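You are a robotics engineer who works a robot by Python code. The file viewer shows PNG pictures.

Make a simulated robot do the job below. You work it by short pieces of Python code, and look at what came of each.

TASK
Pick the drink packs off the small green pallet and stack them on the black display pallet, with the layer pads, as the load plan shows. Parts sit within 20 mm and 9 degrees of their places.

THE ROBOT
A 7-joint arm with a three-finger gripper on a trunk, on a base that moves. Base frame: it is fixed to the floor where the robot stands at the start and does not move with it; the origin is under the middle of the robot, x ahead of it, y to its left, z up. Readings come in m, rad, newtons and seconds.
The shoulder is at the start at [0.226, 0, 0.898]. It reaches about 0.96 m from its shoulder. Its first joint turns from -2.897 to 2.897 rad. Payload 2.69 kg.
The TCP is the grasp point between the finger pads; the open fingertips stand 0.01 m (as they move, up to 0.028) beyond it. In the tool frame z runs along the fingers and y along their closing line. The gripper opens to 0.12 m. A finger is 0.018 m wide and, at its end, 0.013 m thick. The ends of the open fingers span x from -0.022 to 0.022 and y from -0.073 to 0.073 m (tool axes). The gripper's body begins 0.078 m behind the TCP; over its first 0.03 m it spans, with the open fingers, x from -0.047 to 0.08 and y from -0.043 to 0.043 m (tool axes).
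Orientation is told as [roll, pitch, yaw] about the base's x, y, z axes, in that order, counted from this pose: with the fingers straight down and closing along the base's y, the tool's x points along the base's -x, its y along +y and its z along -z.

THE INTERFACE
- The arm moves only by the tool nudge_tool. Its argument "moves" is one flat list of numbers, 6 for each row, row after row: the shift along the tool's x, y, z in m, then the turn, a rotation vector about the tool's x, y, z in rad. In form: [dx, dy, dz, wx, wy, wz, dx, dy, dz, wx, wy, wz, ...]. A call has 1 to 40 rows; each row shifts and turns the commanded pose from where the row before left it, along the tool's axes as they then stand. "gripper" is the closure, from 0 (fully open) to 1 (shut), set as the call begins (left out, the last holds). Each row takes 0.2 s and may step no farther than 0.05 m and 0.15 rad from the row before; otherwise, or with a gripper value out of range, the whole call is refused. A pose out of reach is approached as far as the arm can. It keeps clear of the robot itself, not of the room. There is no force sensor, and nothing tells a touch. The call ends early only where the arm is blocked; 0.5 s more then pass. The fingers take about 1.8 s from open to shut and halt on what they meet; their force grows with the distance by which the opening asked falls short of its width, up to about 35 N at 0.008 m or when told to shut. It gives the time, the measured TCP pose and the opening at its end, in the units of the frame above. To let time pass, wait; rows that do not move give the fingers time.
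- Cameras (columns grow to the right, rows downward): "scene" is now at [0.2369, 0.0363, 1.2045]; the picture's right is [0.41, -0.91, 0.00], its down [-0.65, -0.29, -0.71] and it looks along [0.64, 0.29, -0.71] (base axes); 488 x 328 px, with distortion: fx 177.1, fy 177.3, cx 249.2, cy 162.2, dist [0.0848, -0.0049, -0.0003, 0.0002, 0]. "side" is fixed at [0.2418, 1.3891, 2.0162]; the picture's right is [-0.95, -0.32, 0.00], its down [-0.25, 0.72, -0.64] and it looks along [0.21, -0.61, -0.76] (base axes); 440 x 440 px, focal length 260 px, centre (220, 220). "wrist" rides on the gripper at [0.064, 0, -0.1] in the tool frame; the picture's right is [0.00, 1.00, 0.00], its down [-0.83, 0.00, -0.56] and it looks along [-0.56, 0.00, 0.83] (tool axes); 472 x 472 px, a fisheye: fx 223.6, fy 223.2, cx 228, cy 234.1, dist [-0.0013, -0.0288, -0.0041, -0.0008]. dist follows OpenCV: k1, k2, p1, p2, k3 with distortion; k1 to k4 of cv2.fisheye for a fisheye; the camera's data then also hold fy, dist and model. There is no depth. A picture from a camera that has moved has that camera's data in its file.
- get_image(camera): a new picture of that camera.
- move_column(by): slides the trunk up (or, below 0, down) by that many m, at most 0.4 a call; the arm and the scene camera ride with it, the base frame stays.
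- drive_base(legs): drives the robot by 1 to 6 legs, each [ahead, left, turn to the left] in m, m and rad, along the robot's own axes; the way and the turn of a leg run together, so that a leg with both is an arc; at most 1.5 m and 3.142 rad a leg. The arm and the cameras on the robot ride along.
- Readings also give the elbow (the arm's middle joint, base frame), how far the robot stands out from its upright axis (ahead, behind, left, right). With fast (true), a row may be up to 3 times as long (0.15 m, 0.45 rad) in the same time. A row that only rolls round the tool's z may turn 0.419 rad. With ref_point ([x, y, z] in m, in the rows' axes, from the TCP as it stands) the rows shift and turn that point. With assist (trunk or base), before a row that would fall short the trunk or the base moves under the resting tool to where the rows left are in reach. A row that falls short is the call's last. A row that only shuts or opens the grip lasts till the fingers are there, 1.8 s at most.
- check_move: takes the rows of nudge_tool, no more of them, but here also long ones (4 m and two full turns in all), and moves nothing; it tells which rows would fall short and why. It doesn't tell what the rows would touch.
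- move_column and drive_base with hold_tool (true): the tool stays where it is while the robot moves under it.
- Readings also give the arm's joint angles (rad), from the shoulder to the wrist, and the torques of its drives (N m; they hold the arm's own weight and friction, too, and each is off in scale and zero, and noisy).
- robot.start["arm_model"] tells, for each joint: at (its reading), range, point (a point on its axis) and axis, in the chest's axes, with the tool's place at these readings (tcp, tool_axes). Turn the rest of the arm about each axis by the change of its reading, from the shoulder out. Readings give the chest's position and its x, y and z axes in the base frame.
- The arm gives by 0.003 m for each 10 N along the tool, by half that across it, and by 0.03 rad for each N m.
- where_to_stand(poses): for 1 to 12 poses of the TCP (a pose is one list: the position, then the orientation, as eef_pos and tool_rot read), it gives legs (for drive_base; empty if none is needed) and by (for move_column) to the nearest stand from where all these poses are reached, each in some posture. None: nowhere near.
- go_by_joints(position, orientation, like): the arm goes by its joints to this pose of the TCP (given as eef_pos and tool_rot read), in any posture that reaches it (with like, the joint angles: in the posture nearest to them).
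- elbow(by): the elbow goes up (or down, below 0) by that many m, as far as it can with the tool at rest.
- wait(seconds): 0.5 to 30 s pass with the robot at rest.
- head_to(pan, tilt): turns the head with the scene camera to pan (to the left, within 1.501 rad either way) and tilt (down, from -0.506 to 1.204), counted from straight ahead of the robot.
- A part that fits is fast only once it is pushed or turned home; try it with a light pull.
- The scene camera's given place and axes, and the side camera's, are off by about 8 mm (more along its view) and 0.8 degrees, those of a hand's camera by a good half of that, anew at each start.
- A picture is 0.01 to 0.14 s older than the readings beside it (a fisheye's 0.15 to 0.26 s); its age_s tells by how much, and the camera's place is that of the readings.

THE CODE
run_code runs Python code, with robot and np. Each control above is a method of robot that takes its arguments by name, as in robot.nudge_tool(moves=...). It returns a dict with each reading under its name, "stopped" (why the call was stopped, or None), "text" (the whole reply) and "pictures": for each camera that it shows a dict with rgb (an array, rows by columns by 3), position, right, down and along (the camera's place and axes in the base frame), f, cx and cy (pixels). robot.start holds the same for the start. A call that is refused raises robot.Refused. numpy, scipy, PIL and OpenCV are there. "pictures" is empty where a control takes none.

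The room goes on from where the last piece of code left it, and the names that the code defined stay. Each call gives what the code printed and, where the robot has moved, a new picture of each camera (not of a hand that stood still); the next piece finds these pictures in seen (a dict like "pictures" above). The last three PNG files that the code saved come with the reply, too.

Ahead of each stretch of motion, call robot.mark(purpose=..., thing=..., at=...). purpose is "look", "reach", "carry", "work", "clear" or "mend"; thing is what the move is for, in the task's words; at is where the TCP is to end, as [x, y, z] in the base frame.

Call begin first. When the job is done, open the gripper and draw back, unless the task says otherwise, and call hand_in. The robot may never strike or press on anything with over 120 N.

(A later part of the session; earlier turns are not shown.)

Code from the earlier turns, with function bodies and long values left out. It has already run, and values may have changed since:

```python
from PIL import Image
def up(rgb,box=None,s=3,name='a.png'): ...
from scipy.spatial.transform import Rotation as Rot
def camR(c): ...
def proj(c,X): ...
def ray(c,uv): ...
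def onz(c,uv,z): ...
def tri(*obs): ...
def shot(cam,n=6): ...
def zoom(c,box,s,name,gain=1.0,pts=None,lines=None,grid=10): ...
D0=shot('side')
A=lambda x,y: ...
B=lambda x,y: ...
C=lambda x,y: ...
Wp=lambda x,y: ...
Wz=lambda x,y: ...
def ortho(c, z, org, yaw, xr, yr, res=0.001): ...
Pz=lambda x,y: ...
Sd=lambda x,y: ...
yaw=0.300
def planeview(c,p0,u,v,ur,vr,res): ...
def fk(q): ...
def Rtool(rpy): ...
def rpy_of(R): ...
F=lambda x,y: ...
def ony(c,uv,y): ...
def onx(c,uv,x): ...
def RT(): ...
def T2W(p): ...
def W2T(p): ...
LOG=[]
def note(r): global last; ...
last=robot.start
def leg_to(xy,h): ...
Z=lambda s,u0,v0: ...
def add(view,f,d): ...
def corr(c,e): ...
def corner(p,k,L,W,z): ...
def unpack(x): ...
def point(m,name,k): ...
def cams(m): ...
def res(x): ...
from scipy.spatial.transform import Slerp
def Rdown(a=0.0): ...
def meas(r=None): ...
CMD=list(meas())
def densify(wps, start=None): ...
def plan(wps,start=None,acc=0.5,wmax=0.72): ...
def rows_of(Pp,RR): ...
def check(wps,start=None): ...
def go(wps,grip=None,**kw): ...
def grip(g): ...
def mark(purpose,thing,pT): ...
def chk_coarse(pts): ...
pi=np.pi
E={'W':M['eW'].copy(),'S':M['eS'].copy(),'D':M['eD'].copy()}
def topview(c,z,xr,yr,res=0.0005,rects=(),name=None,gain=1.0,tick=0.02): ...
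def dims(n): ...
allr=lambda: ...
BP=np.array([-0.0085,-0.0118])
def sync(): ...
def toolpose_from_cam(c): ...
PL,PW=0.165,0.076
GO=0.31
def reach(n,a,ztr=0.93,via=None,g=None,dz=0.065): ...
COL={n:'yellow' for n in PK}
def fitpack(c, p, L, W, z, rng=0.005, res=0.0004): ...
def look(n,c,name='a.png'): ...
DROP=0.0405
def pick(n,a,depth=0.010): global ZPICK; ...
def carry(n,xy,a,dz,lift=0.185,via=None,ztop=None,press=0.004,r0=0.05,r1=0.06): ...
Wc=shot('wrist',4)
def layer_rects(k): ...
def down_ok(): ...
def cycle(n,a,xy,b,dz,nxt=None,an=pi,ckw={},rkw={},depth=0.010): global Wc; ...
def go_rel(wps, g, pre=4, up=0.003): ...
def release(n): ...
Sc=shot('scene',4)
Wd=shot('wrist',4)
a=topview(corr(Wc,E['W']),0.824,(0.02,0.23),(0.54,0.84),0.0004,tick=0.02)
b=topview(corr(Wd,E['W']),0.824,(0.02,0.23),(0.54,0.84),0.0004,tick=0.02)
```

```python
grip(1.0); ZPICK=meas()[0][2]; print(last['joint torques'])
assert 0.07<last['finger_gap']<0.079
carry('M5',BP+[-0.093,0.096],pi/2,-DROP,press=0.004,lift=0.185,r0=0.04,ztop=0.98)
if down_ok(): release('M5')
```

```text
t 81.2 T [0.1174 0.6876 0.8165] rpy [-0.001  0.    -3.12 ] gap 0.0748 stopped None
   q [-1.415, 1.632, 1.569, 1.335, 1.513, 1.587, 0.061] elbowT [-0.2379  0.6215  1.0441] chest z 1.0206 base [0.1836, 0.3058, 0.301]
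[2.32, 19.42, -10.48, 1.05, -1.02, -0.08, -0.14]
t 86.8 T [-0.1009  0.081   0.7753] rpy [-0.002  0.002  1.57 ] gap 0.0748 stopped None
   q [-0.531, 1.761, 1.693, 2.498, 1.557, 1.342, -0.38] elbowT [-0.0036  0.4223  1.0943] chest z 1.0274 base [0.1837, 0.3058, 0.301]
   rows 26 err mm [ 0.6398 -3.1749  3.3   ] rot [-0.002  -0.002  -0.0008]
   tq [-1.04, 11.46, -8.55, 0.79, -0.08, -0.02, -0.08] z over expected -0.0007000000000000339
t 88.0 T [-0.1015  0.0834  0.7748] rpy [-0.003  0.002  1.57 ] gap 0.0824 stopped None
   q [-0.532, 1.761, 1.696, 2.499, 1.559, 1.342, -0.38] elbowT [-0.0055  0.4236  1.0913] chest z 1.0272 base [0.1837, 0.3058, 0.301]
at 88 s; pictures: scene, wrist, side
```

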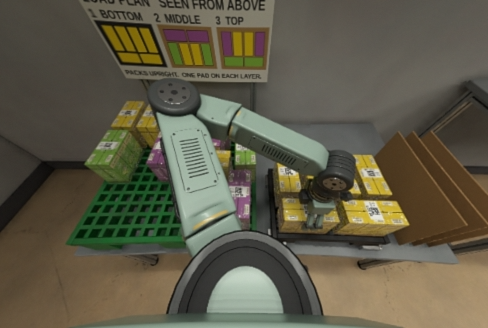

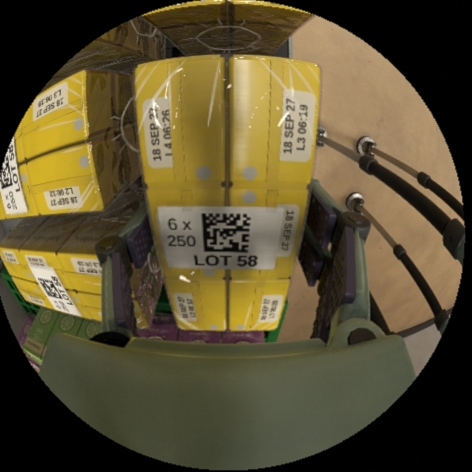

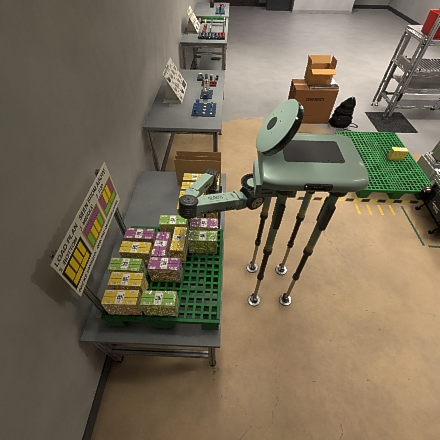

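```python
def shoulderT(): 
    ch=np.array(last['chest position']); ax=np.array(last['chest axes']); return W2T(ch+0.1*ax[0])
print(shoulderT())
def Rhor(pitch=0.0,single_down=True,az=0.0):
    return Rot.from_euler('z',az).as_matrix()@Rot.from_euler('y',-(pi/2-pitch)).as_matrix()@Rdown(1.5*pi if single_down else 0.5*pi)
print(Rhor())
def mix(Ra,Rb,t): return Slerp([0,1],Rot.from_matrix([Ra,Rb]))(t).as_matrix()
def emu(pts,sh,pre=[]):
    d=shoulderT()-np.r_[sh[:2],0]; d[2]=0 if len(sh)<3 else shoulderT()[2]-sh[2]
    return chk_coarse(pre+[(np.array(p)+d,R) for p,R in pts])
pre=[(CMD[0]+[0,0,0.12],pi/2)]
for sh in [(-0.58,-0.1),(-0.58,-0.25),(-0.62,-0.3),(-0.55,-0.35)]:
  for a0 in (pi,0.0):
    for k,(py,zl) in enumerate(((-0.296,0.789),(-0.346,0.923),(-0.407,1.057))):
        R0=Rdown(a0); R1=Rhor()
        pts=[([0.03,py,0.92],R0),([0.03,py,0.828],R0),([0.03,py,0.95],R0),([-0.03,py,1.11],R0)]+[([-0.03-0.11*t,py+(-0.014-py)*t,1.11+(zl+0.06-1.11)*t*t],mix(R0,R1,t)) for t in np.linspace(0.125,1,8)]+[([-0.142,-0.014,zl],R1),([-0.2,-0.014,zl],R1)]
        print(sh,round(a0,1),k,emu(pts,sh,pre)[:200])
```

```text
[-0.3272  0.2739  1.0272]
[[ 0.  0.  1.]
 [ 1. -0.  0.]
 [ 0.  1. -0.]]
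(-0.58, -0.1) 3.1 0 would fall short: row 11, 12, 13, 14, 15 (row 11: joint 4 at its end (1 is at the shoulder); short by 0.01 m and 0.052 rad; the last pose is in reach with the trunk moved by -0.45 m; with assist the r
(-0.58, -0.1) 3.1 1 would fall short: row 12, 13, 14, 15 (row 12: joint 4 at its end (1 is at the shoulder); short by 0.046 m and 0.227 rad; the last pose is in reach with the trunk moved by -0.35 m; with assist the robo
(-0.58, -0.1) 3.1 2 would fall short: row 12, 13, 14, 15 (row 12: joint 4 at its end (1 is at the shoulder); short by 0.004 m and 0.017 rad; the last pose is in reach with the trunk moved by -0.2 m; with assist the robot
(-0.58, -0.1) 0.0 0 would fall short: row 11, 12, 13, 14, 15 (row 11: joint 4 at its end (1 is at the shoulder); short by 0.016 m and 0.07 rad; the last pose is in reach with the trunk moved by -0.45 m; with assist the r
(-0.58, -0.1) 0.0 1 would fall short: row 12, 13, 14, 15 (row 12: joint 4 at its end (1 is at the shoulder); short by 0.049 m and 0.244 rad; the last pose is in reach with the trunk moved by -0.35 m; with assist the robo
(-0.58, -0.1) 0.0 2 would fall short: row 12, 13, 14, 15 (row 12: joint 4 at its end (1 is at the shoulder); short by 0.015 m and 0.07 rad; the last pose is in reach with the trunk moved by -0.2 m; with assist the robot 
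(-0.58, -0.25) 3.1 0 would fall short: row 13, 14, 15 (row 13: the arm would meet the robot's body; short by 0.06 m and 0.209 rad; the last pose is in reach with the trunk moved by -0.1 m; with assist the robot looks for 
(-0.58, -0.25) 3.1 1 every row is in reach
(-0.58, -0.25) 3.1 2 every row is in reach
(-0.58, -0.25) 0.0 0 would fall short: row 12, 13, 14, 15 (row 12: joint 4, 5, 7 at its end (1 is at the shoulder); short by 0.044 m and 0.175 rad; another posture of the arm reaches the last pose; with assist the robot l
(-0.58, -0.25) 0.0 1 would fall short: row 13, 14, 15 (row 13: joint 4, 5, 7 at its end (1 is at the shoulder); short by 0.054 m and 0.262 rad; another posture of the arm reaches the last pose; with assist the robot looks
(-0.58, -0.25) 0.0 2 would fall short: row 11, 12, 13, 14, 15 (row 11: the arm would meet the robot's body; short by 0.017 m and 0.087 rad; another posture of the arm reaches the last pose; with assist the robot looks for
(-0.62, -0.3) 3.1 0 would fall short: row 15 (row 15: the arm would meet the robot's body; short by 0.037 m and 0.0 rad; another posture of the arm reaches the last pose; with assist the robot looks for a place from whic
(-0.62, -0.3) 3.1 1 would fall short: row 15 (row 15: the arm would meet the robot's body; short by 0.036 m and 0.0 rad; another posture of the arm reaches the last pose; with assist the robot looks for a place from whic
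(-0.62, -0.3) 3.1 2 every row is in reach
(-0.62, -0.3) 0.0 0 would fall short: row 12, 13, 14, 15 (row 12: joint 5, 7 at its end (1 is at the shoulder); short by 0.044 m and 0.175 rad; another posture of the arm reaches the last pose; with assist the robot look
(-0.62, -0.3) 0.0 1 would fall short: row 12, 13, 14, 15 (row 12: joint 5, 7 at its end (1 is at the shoulder); short by 0.003 m and 0.017 rad; another posture of the arm reaches the last pose; with assist the robot look
(-0.62, -0.3) 0.0 2 would fall short: row 10, 11, 12, 13, 14, 15 (row 10: the arm would meet the robot's body; short by 0.006 m and 0.035 rad; another posture of the arm reaches the last pose; with assist the robot looks
(-0.55, -0.35) 3.1 0 would fall short: row 13 (row 13: the arm would meet the robot's body; short by 0.07 m and 0.244 rad; another posture of the arm reaches the last pose; with assist the robot looks for a place from whi
(-0.55, -0.35) 3.1 1 every row is in reach
(-0.55, -0.35) 3.1 2 every row is in reach
(-0.55, -0.35) 0.0 0 would fall short: row 12, 13, 14, 15 (row 12: joint 5, 7 at its end (1 is at the shoulder); short by 0.045 m and 0.175 rad; another posture of the arm reaches the last pose; with assist the robot look
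(-0.55, -0.35) 0.0 1 would fall short: row 10, 11, 12, 13, 14, 15 (row 10: the arm would meet the robot's body; short by 0.031 m and 0.157 rad; another posture of the arm reaches the last pose; with assist the robot looks
(-0.55, -0.35) 0.0 2 would fall short: row 10, 11, 12, 13, 14, 15 (row 10: the arm would meet the robot's body; short by 0.036 m and 0.175 rad; another posture of the arm reaches the last pose; with assist the robot looks
at 88 s; pictures: scene, wrist, side
```

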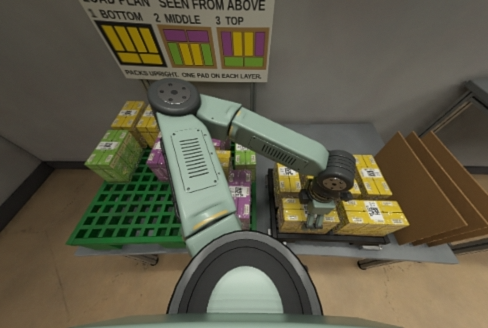

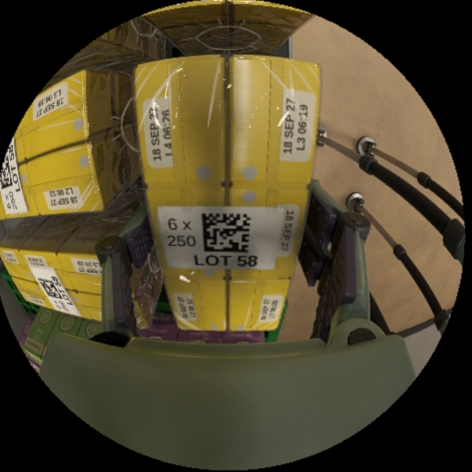

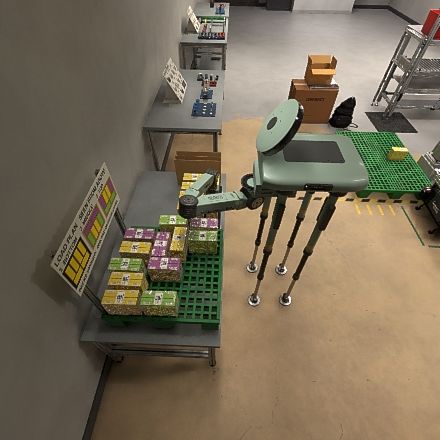

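```python
PADL,PADH=0.349,0.261
padpts=np.array([[x,0,z] for x in np.linspace(-PADL/2,PADL/2,15) for z in np.linspace(0.003,0.003+PADH,12)])
def boxdist(X,lo,hi): return np.linalg.norm(np.maximum(np.maximum(np.array(lo)-X,X-np.array(hi)),0),axis=1).min()
PY=[-0.2963,-0.346,-0.4071]
def pad_clear(Pp,RR,k,ztop):
    out=[]
    for p,R in zip(Pp,RR):
        X=p+padpts@R.T
        d=[boxdist(X,[-0.142,-0.197,0.5],[0.125,0.172,ztop]),boxdist(X,[-0.15,0.25,0.5],[0.41,0.83,0.825]),boxdist(X,[0.45,0.15,0.5],[0.5,0.9,1.2])]
        d.append(boxdist(X,[-0.145,-0.415,0.5],[0.207,PY[k+1]+0.004,0.826]) if k<2 else 1)
        out.append(d)
    return np.array(out)
def pad_path(k,start,fin):
    py=start[1]; R0=Rdown(pi); R1=Rhor(); zl=fin[2]
    if k==0: mid=[dict(p=[0.0,py+0.01,1.11],r=0.05),dict(p=[-0.09,py+0.15,1.06],R=mix(R0,R1,0.6),r=0.1)]
    if k==1: mid=[dict(p=[0.0,py,1.115],r=0.05),dict(p=[-0.08,py+0.10,1.12],R=mix(R0,R1,0.65),r=0.1)]
    if k==2: mid=[dict(p=[0.02,py,1.0],r=0.05),dict(p=[-0.06,py-0.0,1.12],R=mix(R0,R1,0.6),r=0.08),dict(p=[-0.11,py+0.1,1.14],R=R1,r=0.08)]
    return [dict(p=[start[0],py,0.93],R=R0,r=0.02)]+mid+[dict(p=[fin[0],fin[1],zl+0.07],R=R1,r=0.04),dict(p=[fin[0],fin[1],zl+0.035],v=0.15)]
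def emu2(Pp,RR,sh,hd,pre):
    s0=shoulderT(); Rz=Rot.from_euler('z',-hd).as_matrix(); s=np.array(sh)
    return chk_coarse(pre+[(s0+Rz@(p-s),Rz@R) for p,R in zip(Pp,RR)])
ZL=[0.789,0.923,1.057]
paths=[]
for k in range(3):
    s=np.array([0.031,PY[k],0.828]); fin=np.array([-0.142,-0.014,ZL[k]])
    Pp,RR=plan(pad_path(k,s,fin),start=(s,Rdown(pi))); print(k,len(Pp),pad_clear(Pp,RR,k,ZL[k]-0.004).min(0))
    ix=np.unique(np.linspace(0,len(Pp)-1,26).round().astype(int))
    Pp=np.r_[[s+[0,0,0.1]],Pp[ix],[fin,fin+[-0.045,0,0]]]; RR=np.r_[[RR[0]],RR[ix],[RR[-1]]*2]; paths.append((Pp,RR))
for sh in [(-0.58,-0.2),(-0.62,-0.2),(-0.6,-0.28),(-0.64,-0.28),(-0.6,-0.36)]:
  for hd in (0,0.3,0.6):
    print(sh,hd,[emu2(*paths[k],list(sh)+[1.025],hd,pre).replace('would fall short: ','')[:75] for k in range(3)])
```

```text
0 25 [0.039  0.0895 0.2961 0.    ]
1 25 [0.039  0.1603 0.3052 0.0069]
2 28 [0.039  0.2816 0.3256 1.    ]
(-0.58, -0.2) 0 ["row 24, 25, 26, 27, 28, 29 (row 24: the arm would meet the robot's body; sh", "row 28, 29 (row 28: the arm would meet the robot's body; short by 0.032 m a", 'row 22, 23, 24, 25, 26, 27, 28, 29, 30 (row 22: joint 4 at its end (1 is at']
(-0.58, -0.2) 0.3 ["row 28, 29 (row 28: the arm would meet the robot's body; short by 0.03 m an", 'row 25, 29 (row 25: joint 4 at its end (1 is at the shoulder); short by 0.0', 'row 22, 23, 24, 25, 26, 27, 28, 29, 30 (row 22: joint 4 at its end (1 is at']
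(-0.58, -0.2) 0.6 ['every row is in reach', 'row 24, 25, 29 (row 24: joint 4 at its end (1 is at the shoulder); short by', 'row 22, 23, 24, 25, 26, 27, 28, 29, 30 (row 22: joint 4 at its end (1 is at']
(-0.62, -0.2) 0 ["row 25, 26, 27, 28, 29 (row 25: the arm would meet the robot's body; short ", "row 29 (row 29: the arm would meet the robot's body; short by 0.019 m and 0", 'every row is in reach']
(-0.62, -0.2) 0.3 ["row 29 (row 29: the arm would meet the robot's body; short by 0.023 m and 0", 'every row is in reach', 'every row is in reach']
(-0.62, -0.2) 0.6 ['every row is in reach', 'every row is in reach', 'every row is in reach']
(-0.6, -0.28) 0 ["row 29 (row 29: the arm would meet the robot's body; short by 0.043 m and 0", "row 29 (row 29: the arm would meet the robot's body; short by 0.043 m and 0", 'every row is in reach']
(-0.6, -0.28) 0.3 ['every row is in reach', 'every row is in reach', 'every row is in reach']
(-0.6, -0.28) 0.6 ['every row is in reach', 'every row is in reach', 'every row is in reach']
(-0.64, -0.28) 0 ["row 29 (row 29: the arm would meet the robot's body; short by 0.036 m and 0", "row 29 (row 29: the arm would meet the robot's body; short by 0.006 m and 0", 'every row is in reach']
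(-0.64, -0.28) 0.3 ['every row is in reach', 'every row is in reach', 'every row is in reach']
(-0.64, -0.28) 0.6 ['every row is in reach', 'every row is in reach', 'every row is in reach']
(-0.6, -0.36) 0 ['every row is in reach', 'every row is in reach', 'every row is in reach']
(-0.6, -0.36) 0.3 ['every row is in reach', 'every row is in reach', 'every row is in reach']
(-0.6, -0.36) 0.6 ['every row is in reach', 'every row is in reach', 'every row is in reach']
at 88 s; pictures: scene, wrist, side
```

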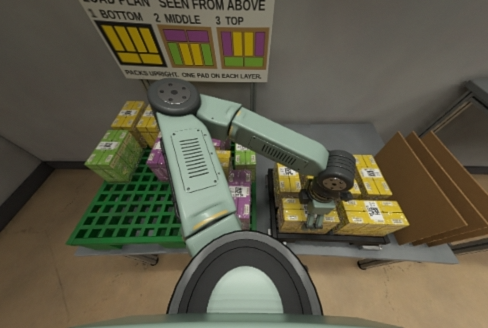

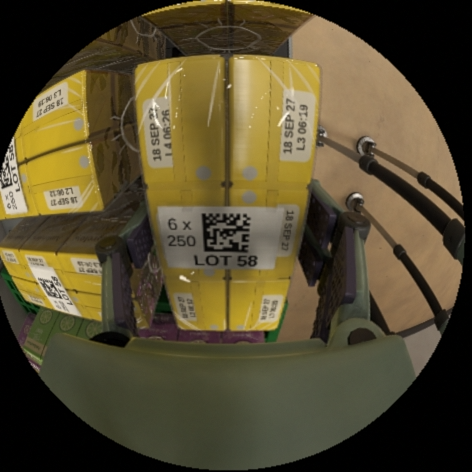

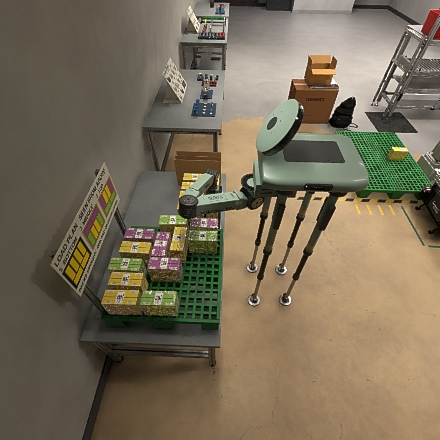

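```python
print('floor things T',W2T(onz(D0,[(292,123),(335,124),(338,132),(365,190),(345,128)],0.0)))
SHP=np.array([-0.61,-0.33]); HDP=0.25
def stand(sh,hd): return T2W([sh[0]-0.226*np.cos(hd),sh[1]-0.226*np.sin(hd),0])[:2], yaw+hd
def drive(sh,hd):
    b0=np.array(last['robot x, y, heading']); p0,R0=meas(); dp=R0.T@(CMD[0]-p0); dR=R0.T@CMD[1]
    r=note(robot.drive_base(legs=[leg_to(*stand(sh,hd))]))
    b1=np.array(r['robot x, y, heading']); Rz=Rot.from_euler('z',b1[2]-b0[2]).as_matrix()
    CMD[0]=W2T(np.r_[b1[:2],0]+Rz@(T2W(CMD[0])-np.r_[b0[:2],0])); CMD[1]=Rz@CMD[1]
    p,R=meas(); print('   after drive err mm',(p-CMD[0])*1000,'rot',Rot.from_matrix(R@CMD[1].T).as_rotvec(),'shoulder',shoulderT()); return r
p0=CMD[0].copy()
w=[dict(p=p0+[0,0,0.11],r=0.06),dict(p=[-0.04,0.09,0.94],R=Rdown(pi/2+0.35))]
print(check(w))
mark('clear','yellow drink pack',w[-1]['p']); go(w)
Wl=shot('wrist',4); c=corr(Wl,E['W'])
L1=[]
for q0,(L,W) in [([0.048,y,0],(PL,PW)) for y in (-0.144,-0.049,0.041,0.142)]+[([-0.093,y,0],(PW,PL)) for y in(-0.098,0.094)]:
    q=np.array(q0)+np.r_[BP,0]
    for rng in(0.008,0.005): q,l,w_,ok=fitpack(c,q,L,W,0.7835,rng)
    print(q-np.r_[BP,0],round(l,4),round(w_,4),round(ok,2)); L1.append(q)
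topview(c,0.7835,(-0.2,0.2),(-0.26,0.24),0.0006,layer_rects(1),'b.png',tick=0.05)
```

```text
floor things T [[-1.1324 -2.3121  0.    ]
 [-1.76   -2.3029  0.    ]
 [-1.7477 -2.0874  0.    ]
 [-1.7388 -0.8968  0.    ]
 [-1.8763 -2.1968  0.    ]]
(7, 'every row is in reach')
t 89.7 T [-0.0395  0.0892  0.9404] rpy [ 0.002 -0.001  1.919] gap 0.0824 stopped None
   q [-0.649, 1.904, 1.25, 2.25, 1.11, 1.599, -0.435] elbowT [-0.0357  0.4485  1.1484] chest z 1.0222 base [0.1837, 0.3058, 0.301]
   rows 7 err mm [ 0.4837 -0.8399  0.4   ] rot [ 0.0003  0.0022 -0.0018]
[ 0.0469 -0.1396  0.1144] 0.165 0.076 0.62
[ 0.052  -0.0472  0.0196] 0.1658 0.0729 0.92
[0.053  0.043  0.0175] 0.1654 0.0737 0.97
[0.0515 0.1456 0.0152] 0.1655 0.0737 0.98
[-0.0893 -0.0999  0.011 ] 0.0726 0.1657 0.88
[-0.0915  0.0937  0.0118] 0.0726 0.1661 0.95
at 90 s; pictures: scene, wrist, side, b.png
```

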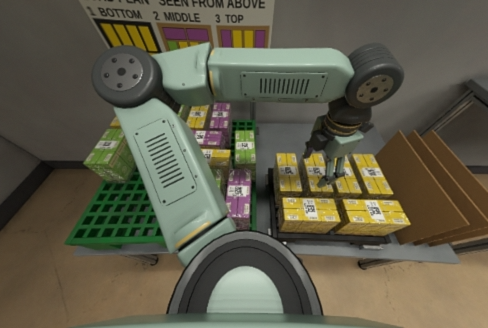

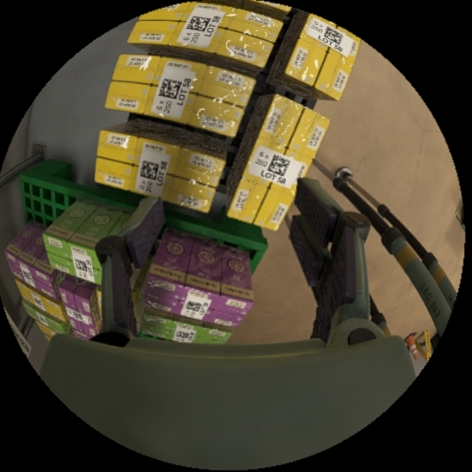

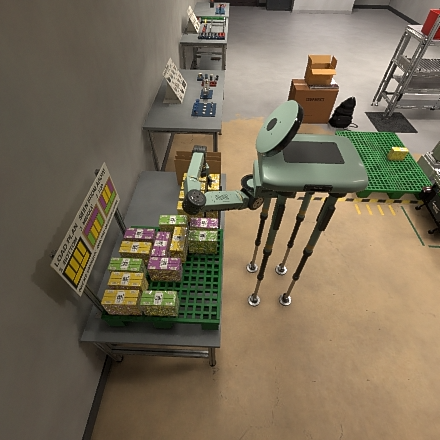

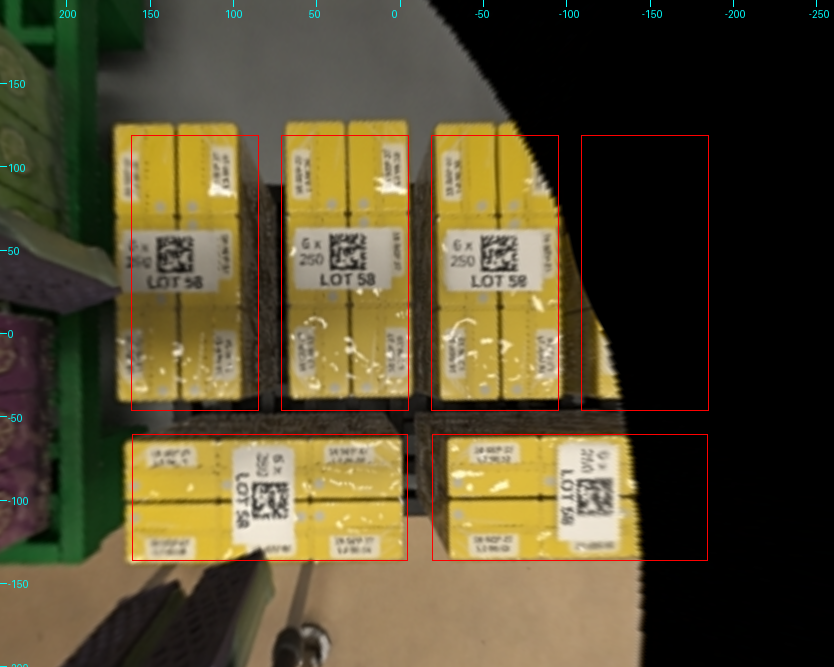

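```python
mark('reach','layer pad',[0.031,PY[0],0.828])
drive(SHP,HDP)
w=[dict(p=[0.0,PY[0],0.945],R=Rdown(pi+0.003),r=0.05),dict(p=[0.031,PY[0],0.895])]
c=check(w); print(c)
if 'every' in c[1]:
    go(w,grip=0.72)
    Wp1=shot('wrist',4); Sp1=shot('scene',4)
    topview(corr(Wp1,E['W']),0.823,(-0.2,0.24),(-0.46,-0.16),0.0004,[([0.031,y,0],PADL,0.004) for y in PY],'a.png',gain=1.3)
    zoom(Wp1,(60,0,400,360),3,'b.png',1.3,grid=20)
```

```text
t 94.8 T [-0.2871 -0.4452  0.9421] rpy [-0.001 -0.003  2.163] gap 0.0824 stopped None
   q [-0.649, 1.906, 1.25, 2.248, 1.11, 1.6, -0.435] elbowT [-0.3721 -0.0995  1.1511] chest z 1.0213 base [0.1179, -0.4162, 0.548]
   after drive err mm [0.1235 4.2245 2.1   ] rot [ 0.003   0.0009 -0.0048] shoulder [-0.6108 -0.3381  1.0213]
(11, 'every row is in reach')
t 97.4 T [ 0.0323 -0.2924  0.895 ] rpy [ 0.001 -0.005 -3.143] gap 0.033 stopped None
   q [-0.368, 1.813, 1.651, 1.082, 1.316, 1.618, -0.461] elbowT [-0.3045 -0.1632  1.1043] chest z 1.0216 base [0.1179, -0.4159, 0.548]
   rows 11 err mm [ 1.3296  3.8857 -0.    ] rot [-0.001   0.005  -0.0044]
at 97 s; pictures: scene, wrist, side, a.png, b.png
```

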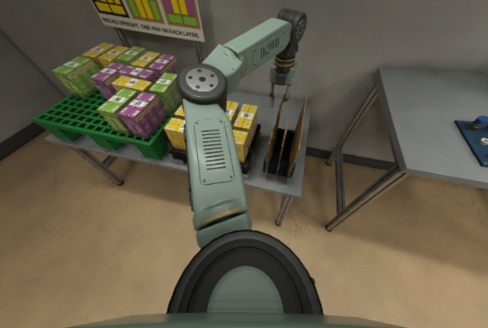

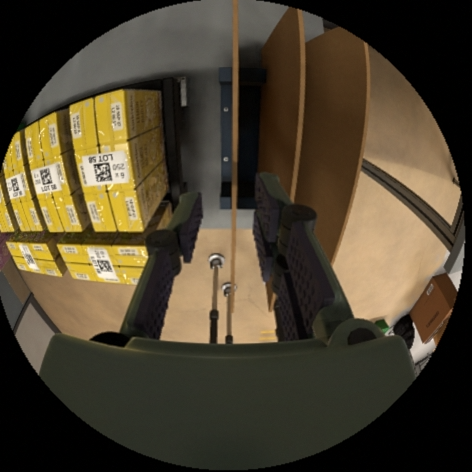

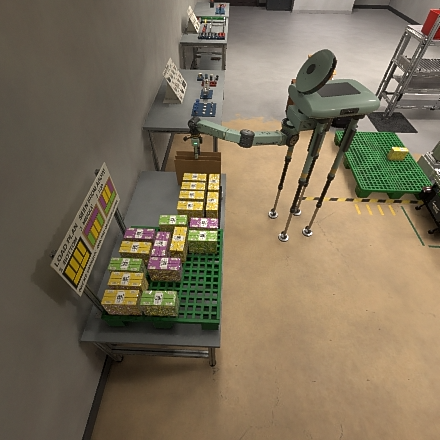

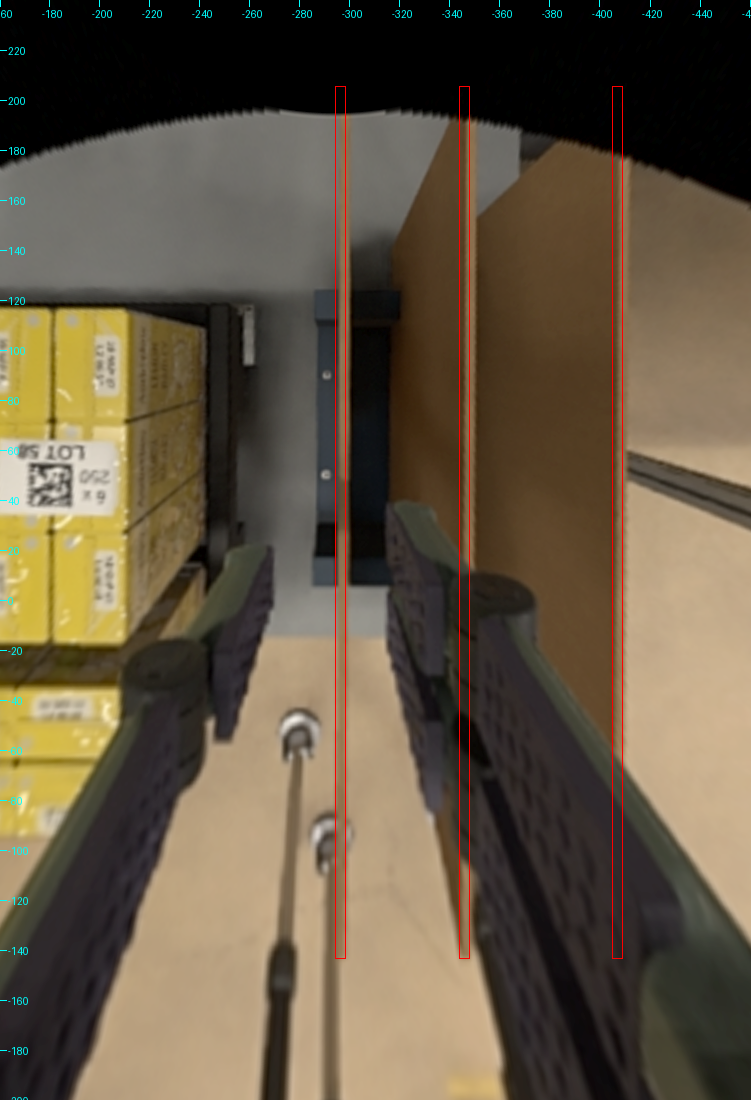

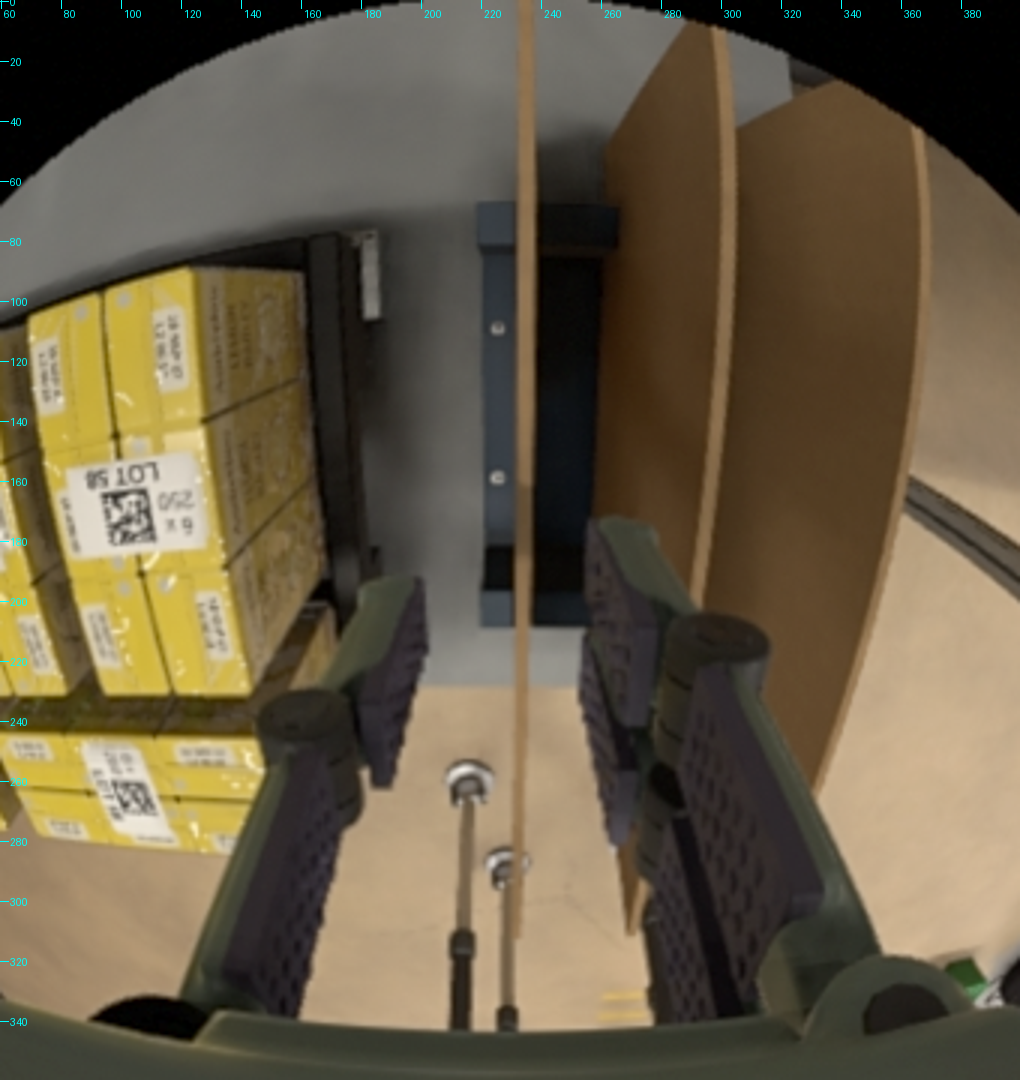

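```python
CMD[0]=CMD[0]+[0.0007,0.004,0.0005]; CMD[1]=Rot.from_rotvec([0,0.002,-0.0045]).as_matrix()@CMD[1]
go([dict(p=[0.031,-0.2978,0.826],R=Rdown(pi-0.003),v=0.12)])
grip(1.0)
Wp2=shot('wrist',4); zoom(Wp2,(60,0,400,360),3,'b.png',1.3,grid=20)
def pad_path(k,start,fin):
    py=start[1]; R0=Rdown(pi); R1=Rhor(); zl=fin[2]
    if k==0: mid=[dict(p=[0.0,py+0.005,1.125],r=0.035),dict(p=[-0.09,py+0.16,1.085],R=mix(R0,R1,0.6),r=0.1)]
    if k==1: mid=[dict(p=[0.0,py,1.125],r=0.035),dict(p=[-0.08,py+0.10,1.135],R=mix(R0,R1,0.65),r=0.1)]
    if k==2: mid=[dict(p=[0.02,py,1.0],r=0.05),dict(p=[-0.06,py-0.0,1.12],R=mix(R0,R1,0.6),r=0.08),dict(p=[-0.11,py+0.1,1.14],R=R1,r=0.08)]
    return [dict(p=[start[0],py,0.93],R=R0,r=0.02)]+mid+[dict(p=[fin[0],fin[1],zl+0.07],R=R1,r=0.04),dict(p=[fin[0],fin[1],zl+0.035],v=0.15)]
fin=np.array([-0.142,-0.015,0.787])
w=pad_path(0,CMD[0],fin); Pp,RR=plan(w); print(pad_clear(Pp,RR,0,0.785).T); print(check(w+[dict(p=fin),dict(p=fin+[-0.05,0,0])]))
```

```text
t 98.6 T [ 0.0325 -0.2985  0.8265] rpy [-0.001  0.001 -3.142] gap 0.033 stopped None
   q [-0.379, 1.728, 1.703, 1.14, 1.372, 1.518, -0.497] elbowT [-0.3042 -0.1586  1.0755] chest z 1.0216 base [0.1179, -0.4159, 0.548]
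   rows 4 err mm [ 1.5263 -0.7463  0.5   ] rot [ 0.001  -0.001   0.0026]
t 99.8 T [ 0.0325 -0.2989  0.8264] rpy [ 0.003  0.001 -3.143] gap 0.0038 stopped None
   q [-0.379, 1.728, 1.703, 1.14, 1.37, 1.517, -0.496] elbowT [-0.3016 -0.1551  1.0707] chest z 1.0216 base [0.1179, -0.416, 0.548]
[[0.1003 0.1003 0.1005 0.1007 0.0999 0.0987 0.098  0.1099 0.1182 0.1212 0.122  0.1238 0.1267 0.1299 0.1331 0.1363 0.1385 0.1292 0.1147 0.0982 0.0848 0.0758
  0.0799 0.0489 0.037 ]
 [0.5473 0.5473 0.5475 0.5477 0.5469 0.5457 0.5445 0.5416 0.5336 0.5227 0.5064 0.4876 0.4672 0.4453 0.4218 0.3967 0.3692 0.3294 0.2842 0.2348 0.1837 0.1324
  0.1049 0.0913 0.0905]
 [0.5107 0.5106 0.5105 0.5103 0.5121 0.5147 0.5175 0.5193 0.5039 0.4859 0.4688 0.4498 0.428  0.4043 0.3805 0.3573 0.3355 0.3155 0.3013 0.2949 0.2979 0.3107
  0.3253 0.3278 0.328 ]
 [0.0437 0.0437 0.0439 0.0441 0.0451 0.0463 0.0475 0.0528 0.0436 0.0201 0.0029 0.     0.0021 0.0085 0.0177 0.029  0.0417 0.0456 0.0494 0.0631 0.0892 0.1232
  0.1511 0.1523 0.1525]]
(26, 'every row is in reach')
at 100 s; pictures: scene, wrist, side, b.png
```

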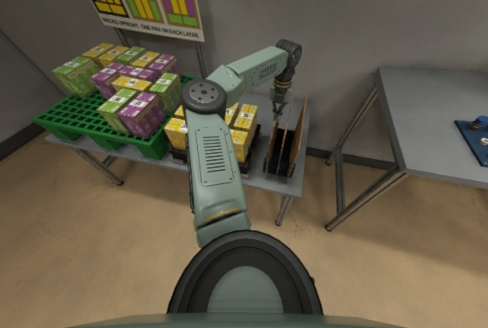

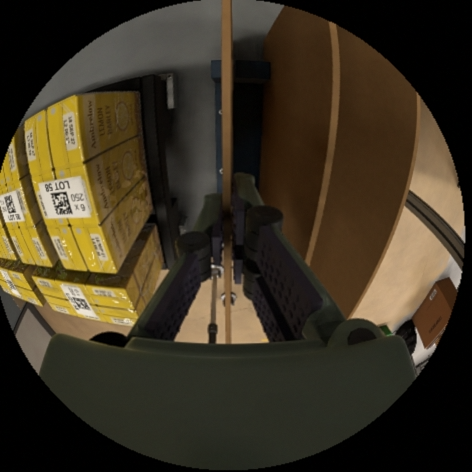

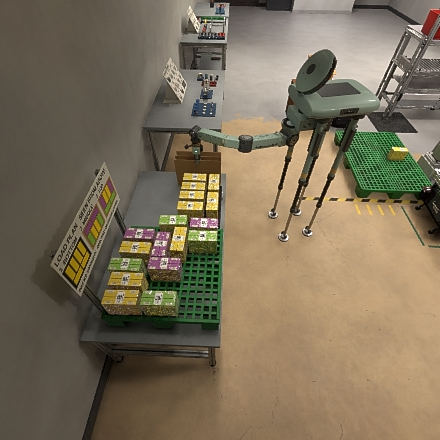

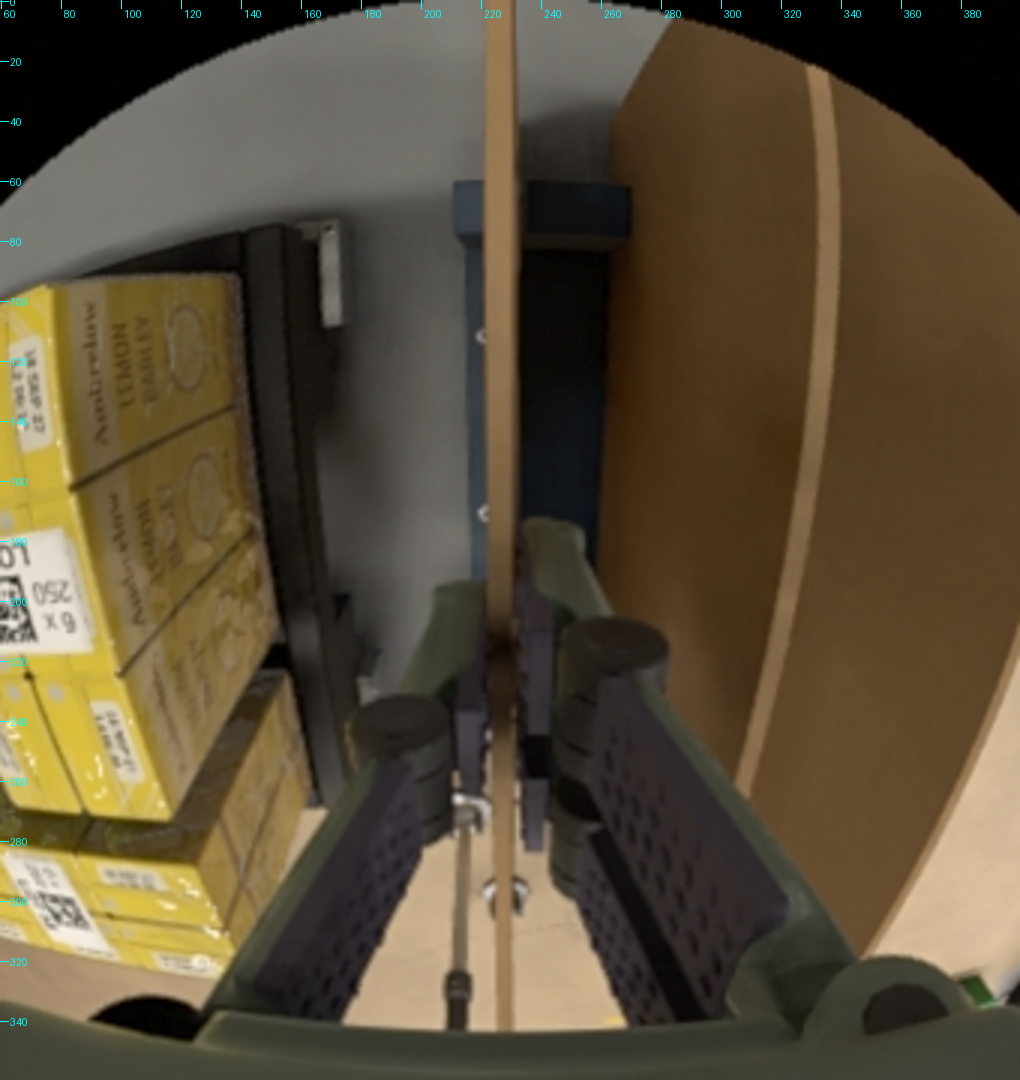

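```python
def Rab(a,b): return Rdown(pi+np.radians(a))@Rot.from_euler('x',-np.radians(b)).as_matrix()
print(np.abs(Rab(90,90)-Rhor()).max())
def pad_path(k,start,fin):
    py=start[1]; zl=fin[2]; fy=fin[1]
    if k==0: mid=[([0.0,py+0.005,1.125],0,0,0.035),([-0.03,py+0.07,1.125],30,10,.1),([-0.07,py+0.15,1.09],58,30,.1),([-0.11,py+0.23,1.0],80,58,.1)]
    if k==1: mid=[([0.0,py,1.125],0,0,0.035),([-0.03,py-0.0,1.135],28,18,.1),([-0.07,py+0.07,1.13],55,42,.1),([-0.11,py+0.2,1.08],78,68,.1)]
    if k==2: mid=[([0.02,py,1.0],0,0,0.05),([-0.01,py-0.01,1.07],22,20,.1),([-0.05,py-0.02,1.12],45,48,.1),([-0.09,py+0.05,1.15],70,75,.1),([-0.12,py+0.22,1.14],86,88,.1)]
    return [dict(p=[start[0],py,0.93],R=Rab(0,0),r=0.02)]+[dict(p=p,R=Rab(a,b),r=r) for p,a,b,r in mid]+[dict(p=[fin[0],fin[1],zl+0.07],R=Rab(90,90),r=0.04),dict(p=[fin[0],fin[1],zl+0.035],v=0.15)]
for k in (2,1,0):
    s=np.array([0.031,PY[k],0.826]); f=np.array([-0.142,-0.015,0.787+0.134*k]); w=pad_path(k,s,f); Pp,RR=plan(w,start=(s,Rdown(pi)))
    print(k,len(Pp),pad_clear(Pp,RR,k,f[2]-0.002).min(0),check(w+[dict(p=f),dict(p=f+[-0.05,0,0])],start=(s,Rdown(pi))))
w=pad_path(0,CMD[0],fin); Pp,RR=plan(w); print(pad_clear(Pp,RR,0,0.785).T[[0,3]])
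```

```text
2.220446049250313e-16
2 27 [0.037  0.28   0.3214 1.    ] (29, 'every row is in reach')
1 27 [0.037  0.1592 0.3123 0.0376] (28, 'every row is in reach')
0 27 [0.037  0.0905 0.3107 0.0256] (29, 'every row is in reach')
[[0.1003 0.1003 0.1005 0.1007 0.1    0.0988 0.0978 0.1088 0.1068 0.0946 0.0829 0.0767 0.0775 0.0764 0.0748 0.0719 0.0711 0.0705 0.0695 0.0692 0.0695 0.07
  0.0692 0.07   0.0791 0.0486 0.037 ]
 [0.0437 0.0437 0.0439 0.0441 0.045  0.0462 0.0474 0.0507 0.0499 0.0422 0.037  0.0354 0.0325 0.03   0.0294 0.0294 0.0277 0.0256 0.0316 0.0496 0.0721 0.0928
  0.1133 0.1354 0.1529 0.1524 0.1525]]
at 100 s; pictures: scene, wrist, side
```

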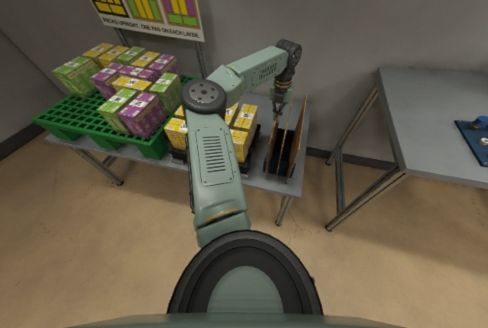

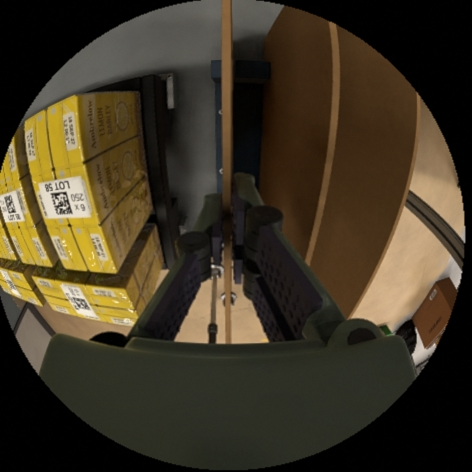

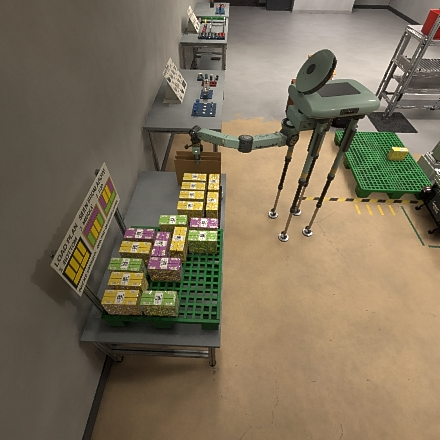

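```python
mark('carry','layer pad',fin); go(w)
Wp3=shot('wrist',4); Sp3=shot('scene',4); Dp3=shot('side',4)
zoom(Wp3,(60,0,400,360),3,'a.png',1.3,grid=20); zoom(Sp3,(100,40,330,200),6,'b.png',1.3); zoom(Dp3,(160,130,290,240),8,'c.png',1.1)
```

```text
t 106.0 T [-0.1406 -0.0127  0.8219] rpy [ 1.569  0.004 -1.575] gap 0.0038 stopped None
   q [-1.827, 1.127, 1.859, 2.007, 1.965, -0.051, -1.44] elbowT [-0.7352 -0.0385  0.857 ] chest z 1.0212 base [0.1179, -0.416, 0.548]
   rows 26 err mm [ 1.3636  2.2934 -0.1   ] rot [ 0.004   0.0018 -0.0042]
at 106 s; pictures: scene, wrist, side, a.png, b.png, c.png
```

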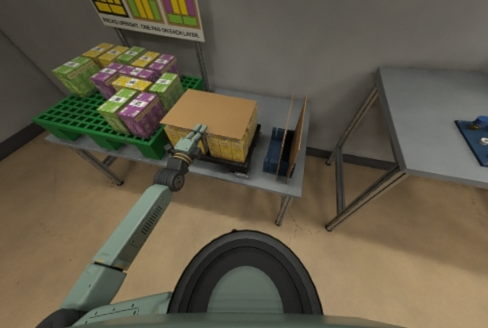

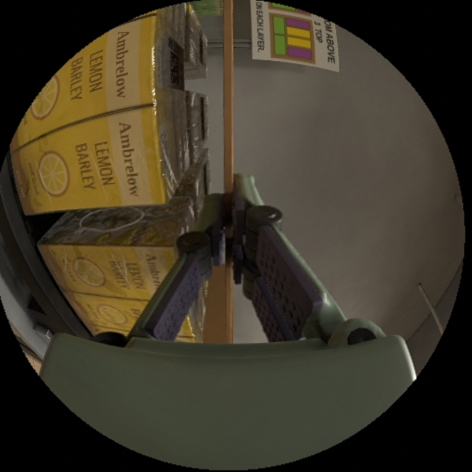

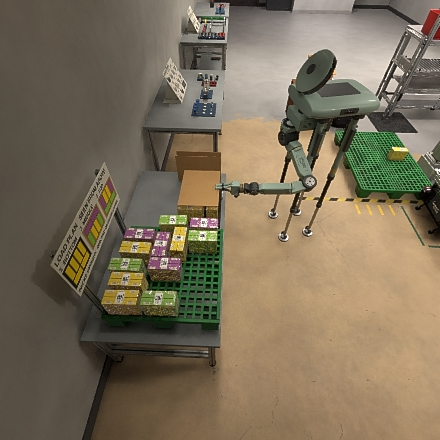

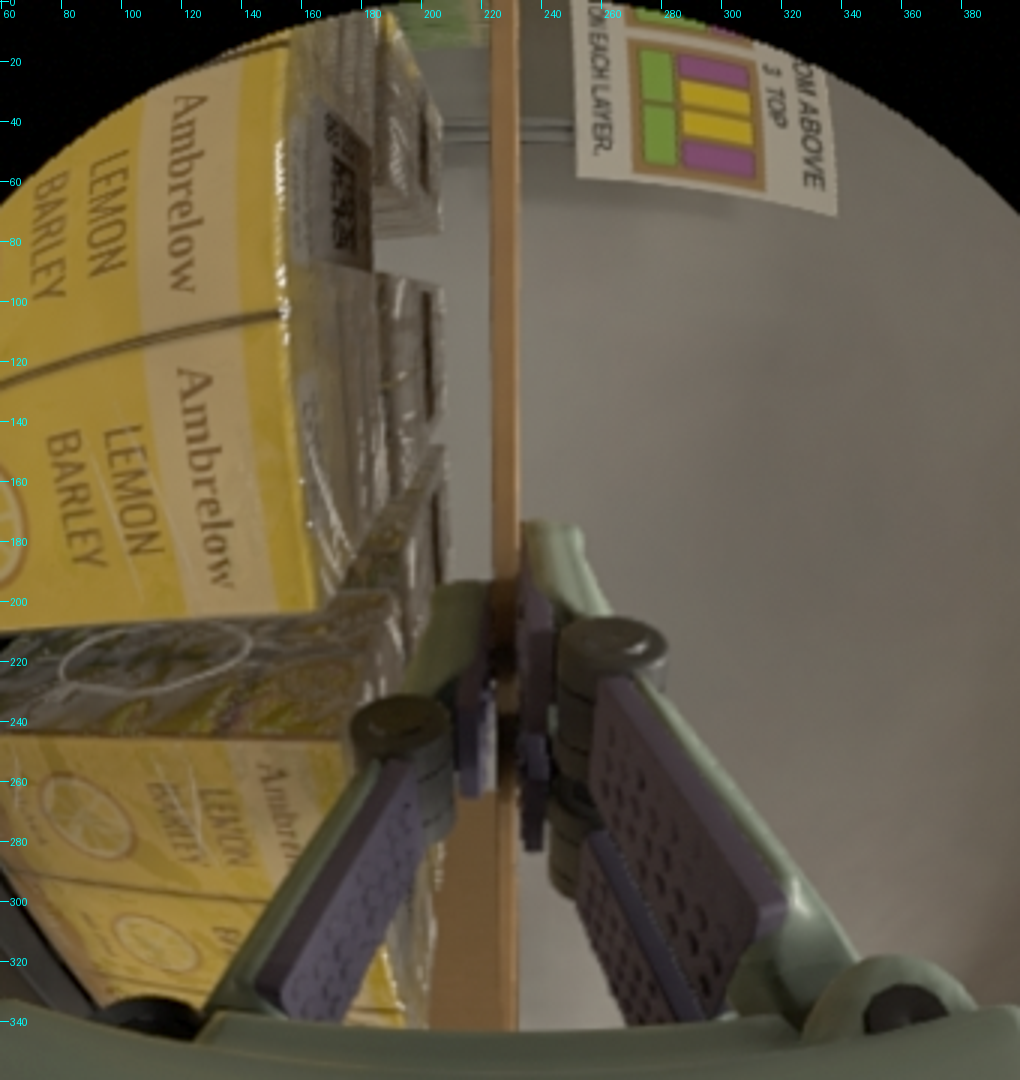

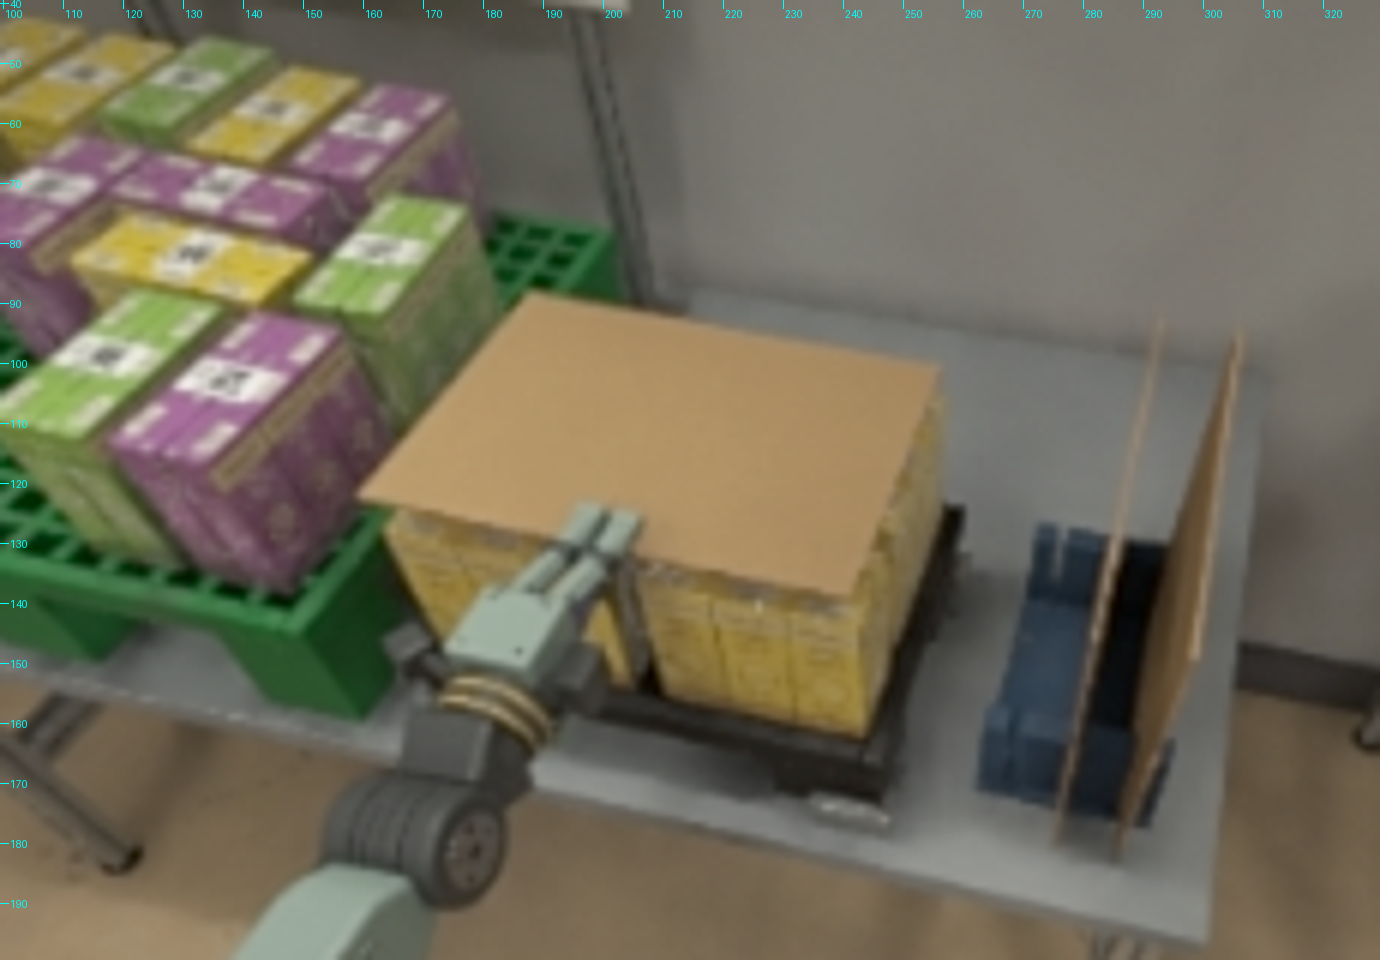

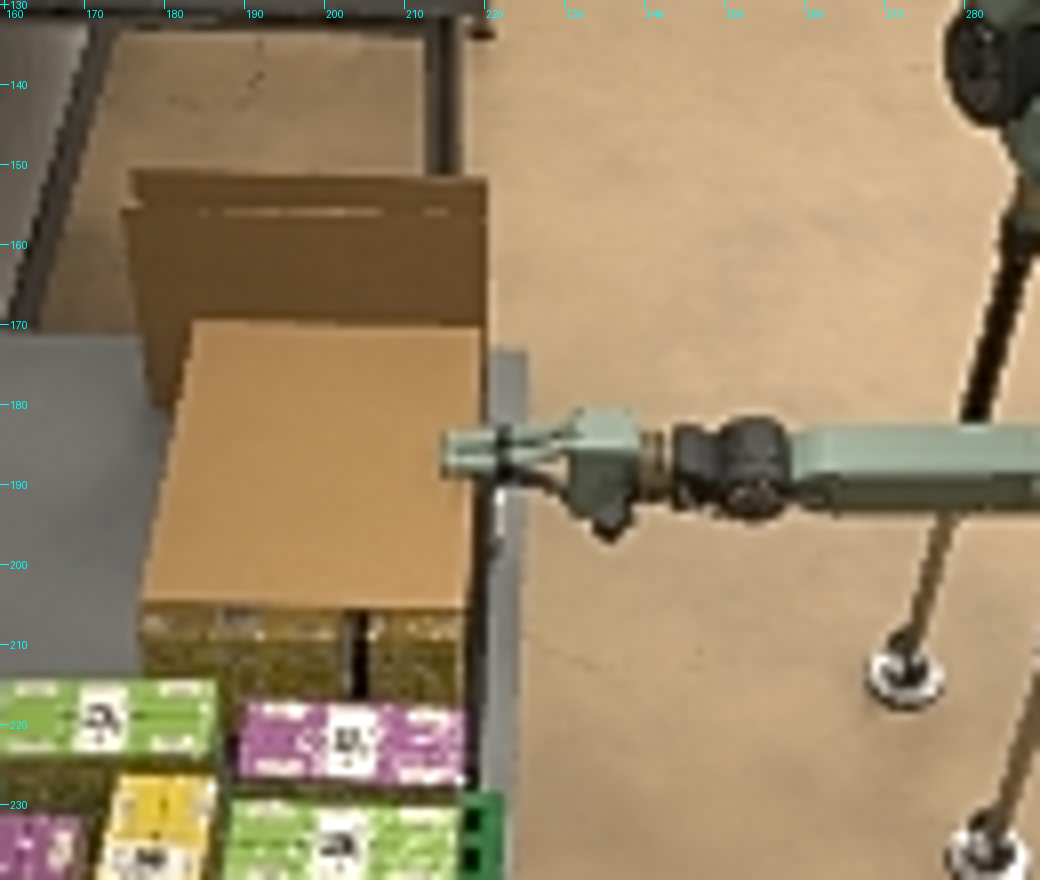

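```python
def onplaneT(c,uv,ax,val):
    d=ray(c,uv)@RT(); p=W2T(c['position']); t=(val-p[ax])/d[:,ax]; return p+d*t[:,None]
c=corr(Wp3,E['W']); H=Z(3,60,0)
print(onplaneT(c,[H(318,612),H(5,632),H(340,741),H(30,735),H(283,315),H(290,45)],0,-0.138))
print('top at 0.784',onplaneT(c,[H(318,612),H(283,315),H(290,45)],2,0.784))
cs=corr(Sp3,E['S']); Hs=Z(6,100,40)
q=onplaneT(cs,[Hs(357,493),Hs(853,592),Hs(941,367),Hs(528,292)],2,0.823); print(q,q.mean(0))
cd=corr(Dp3,E['D']); Hd=Z(8,160,130)
q=onplaneT(cd,[Hd(465,608),Hd(481,327),Hd(193,320),Hd(140,600)],2,0.823); print(q,q.mean(0))
print(toolpose_from_cam(Wp3)[0])
```

```text
[[-0.138  -0.0001  0.7872]
 [-0.138  -0.0003  0.7107]
 [-0.138  -0.0288  0.7871]
 [-0.138  -0.0284  0.7056]
 [-0.138   0.0521  0.7869]
 [-0.138   0.1049  0.7877]]
top at 0.784 [[-0.1283 -0.0048  0.784 ]
 [-0.1292  0.0523  0.784 ]
 [-0.1264  0.1109  0.784 ]]
[[-0.1422  0.1632  0.823 ]
 [-0.1423 -0.188   0.823 ]
 [ 0.1015 -0.1889  0.823 ]
 [ 0.107   0.1572  0.823 ]] [-0.019  -0.0141  0.823 ]
[[-0.1425  0.1608  0.823 ]
 [-0.1436 -0.1864  0.823 ]
 [ 0.1148 -0.1826  0.823 ]
 [ 0.114   0.1644  0.823 ]] [-0.0143 -0.011   0.823 ]
[-0.1429 -0.0131  0.8202]
at 106 s; pictures: none, as the robot has not moved
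```

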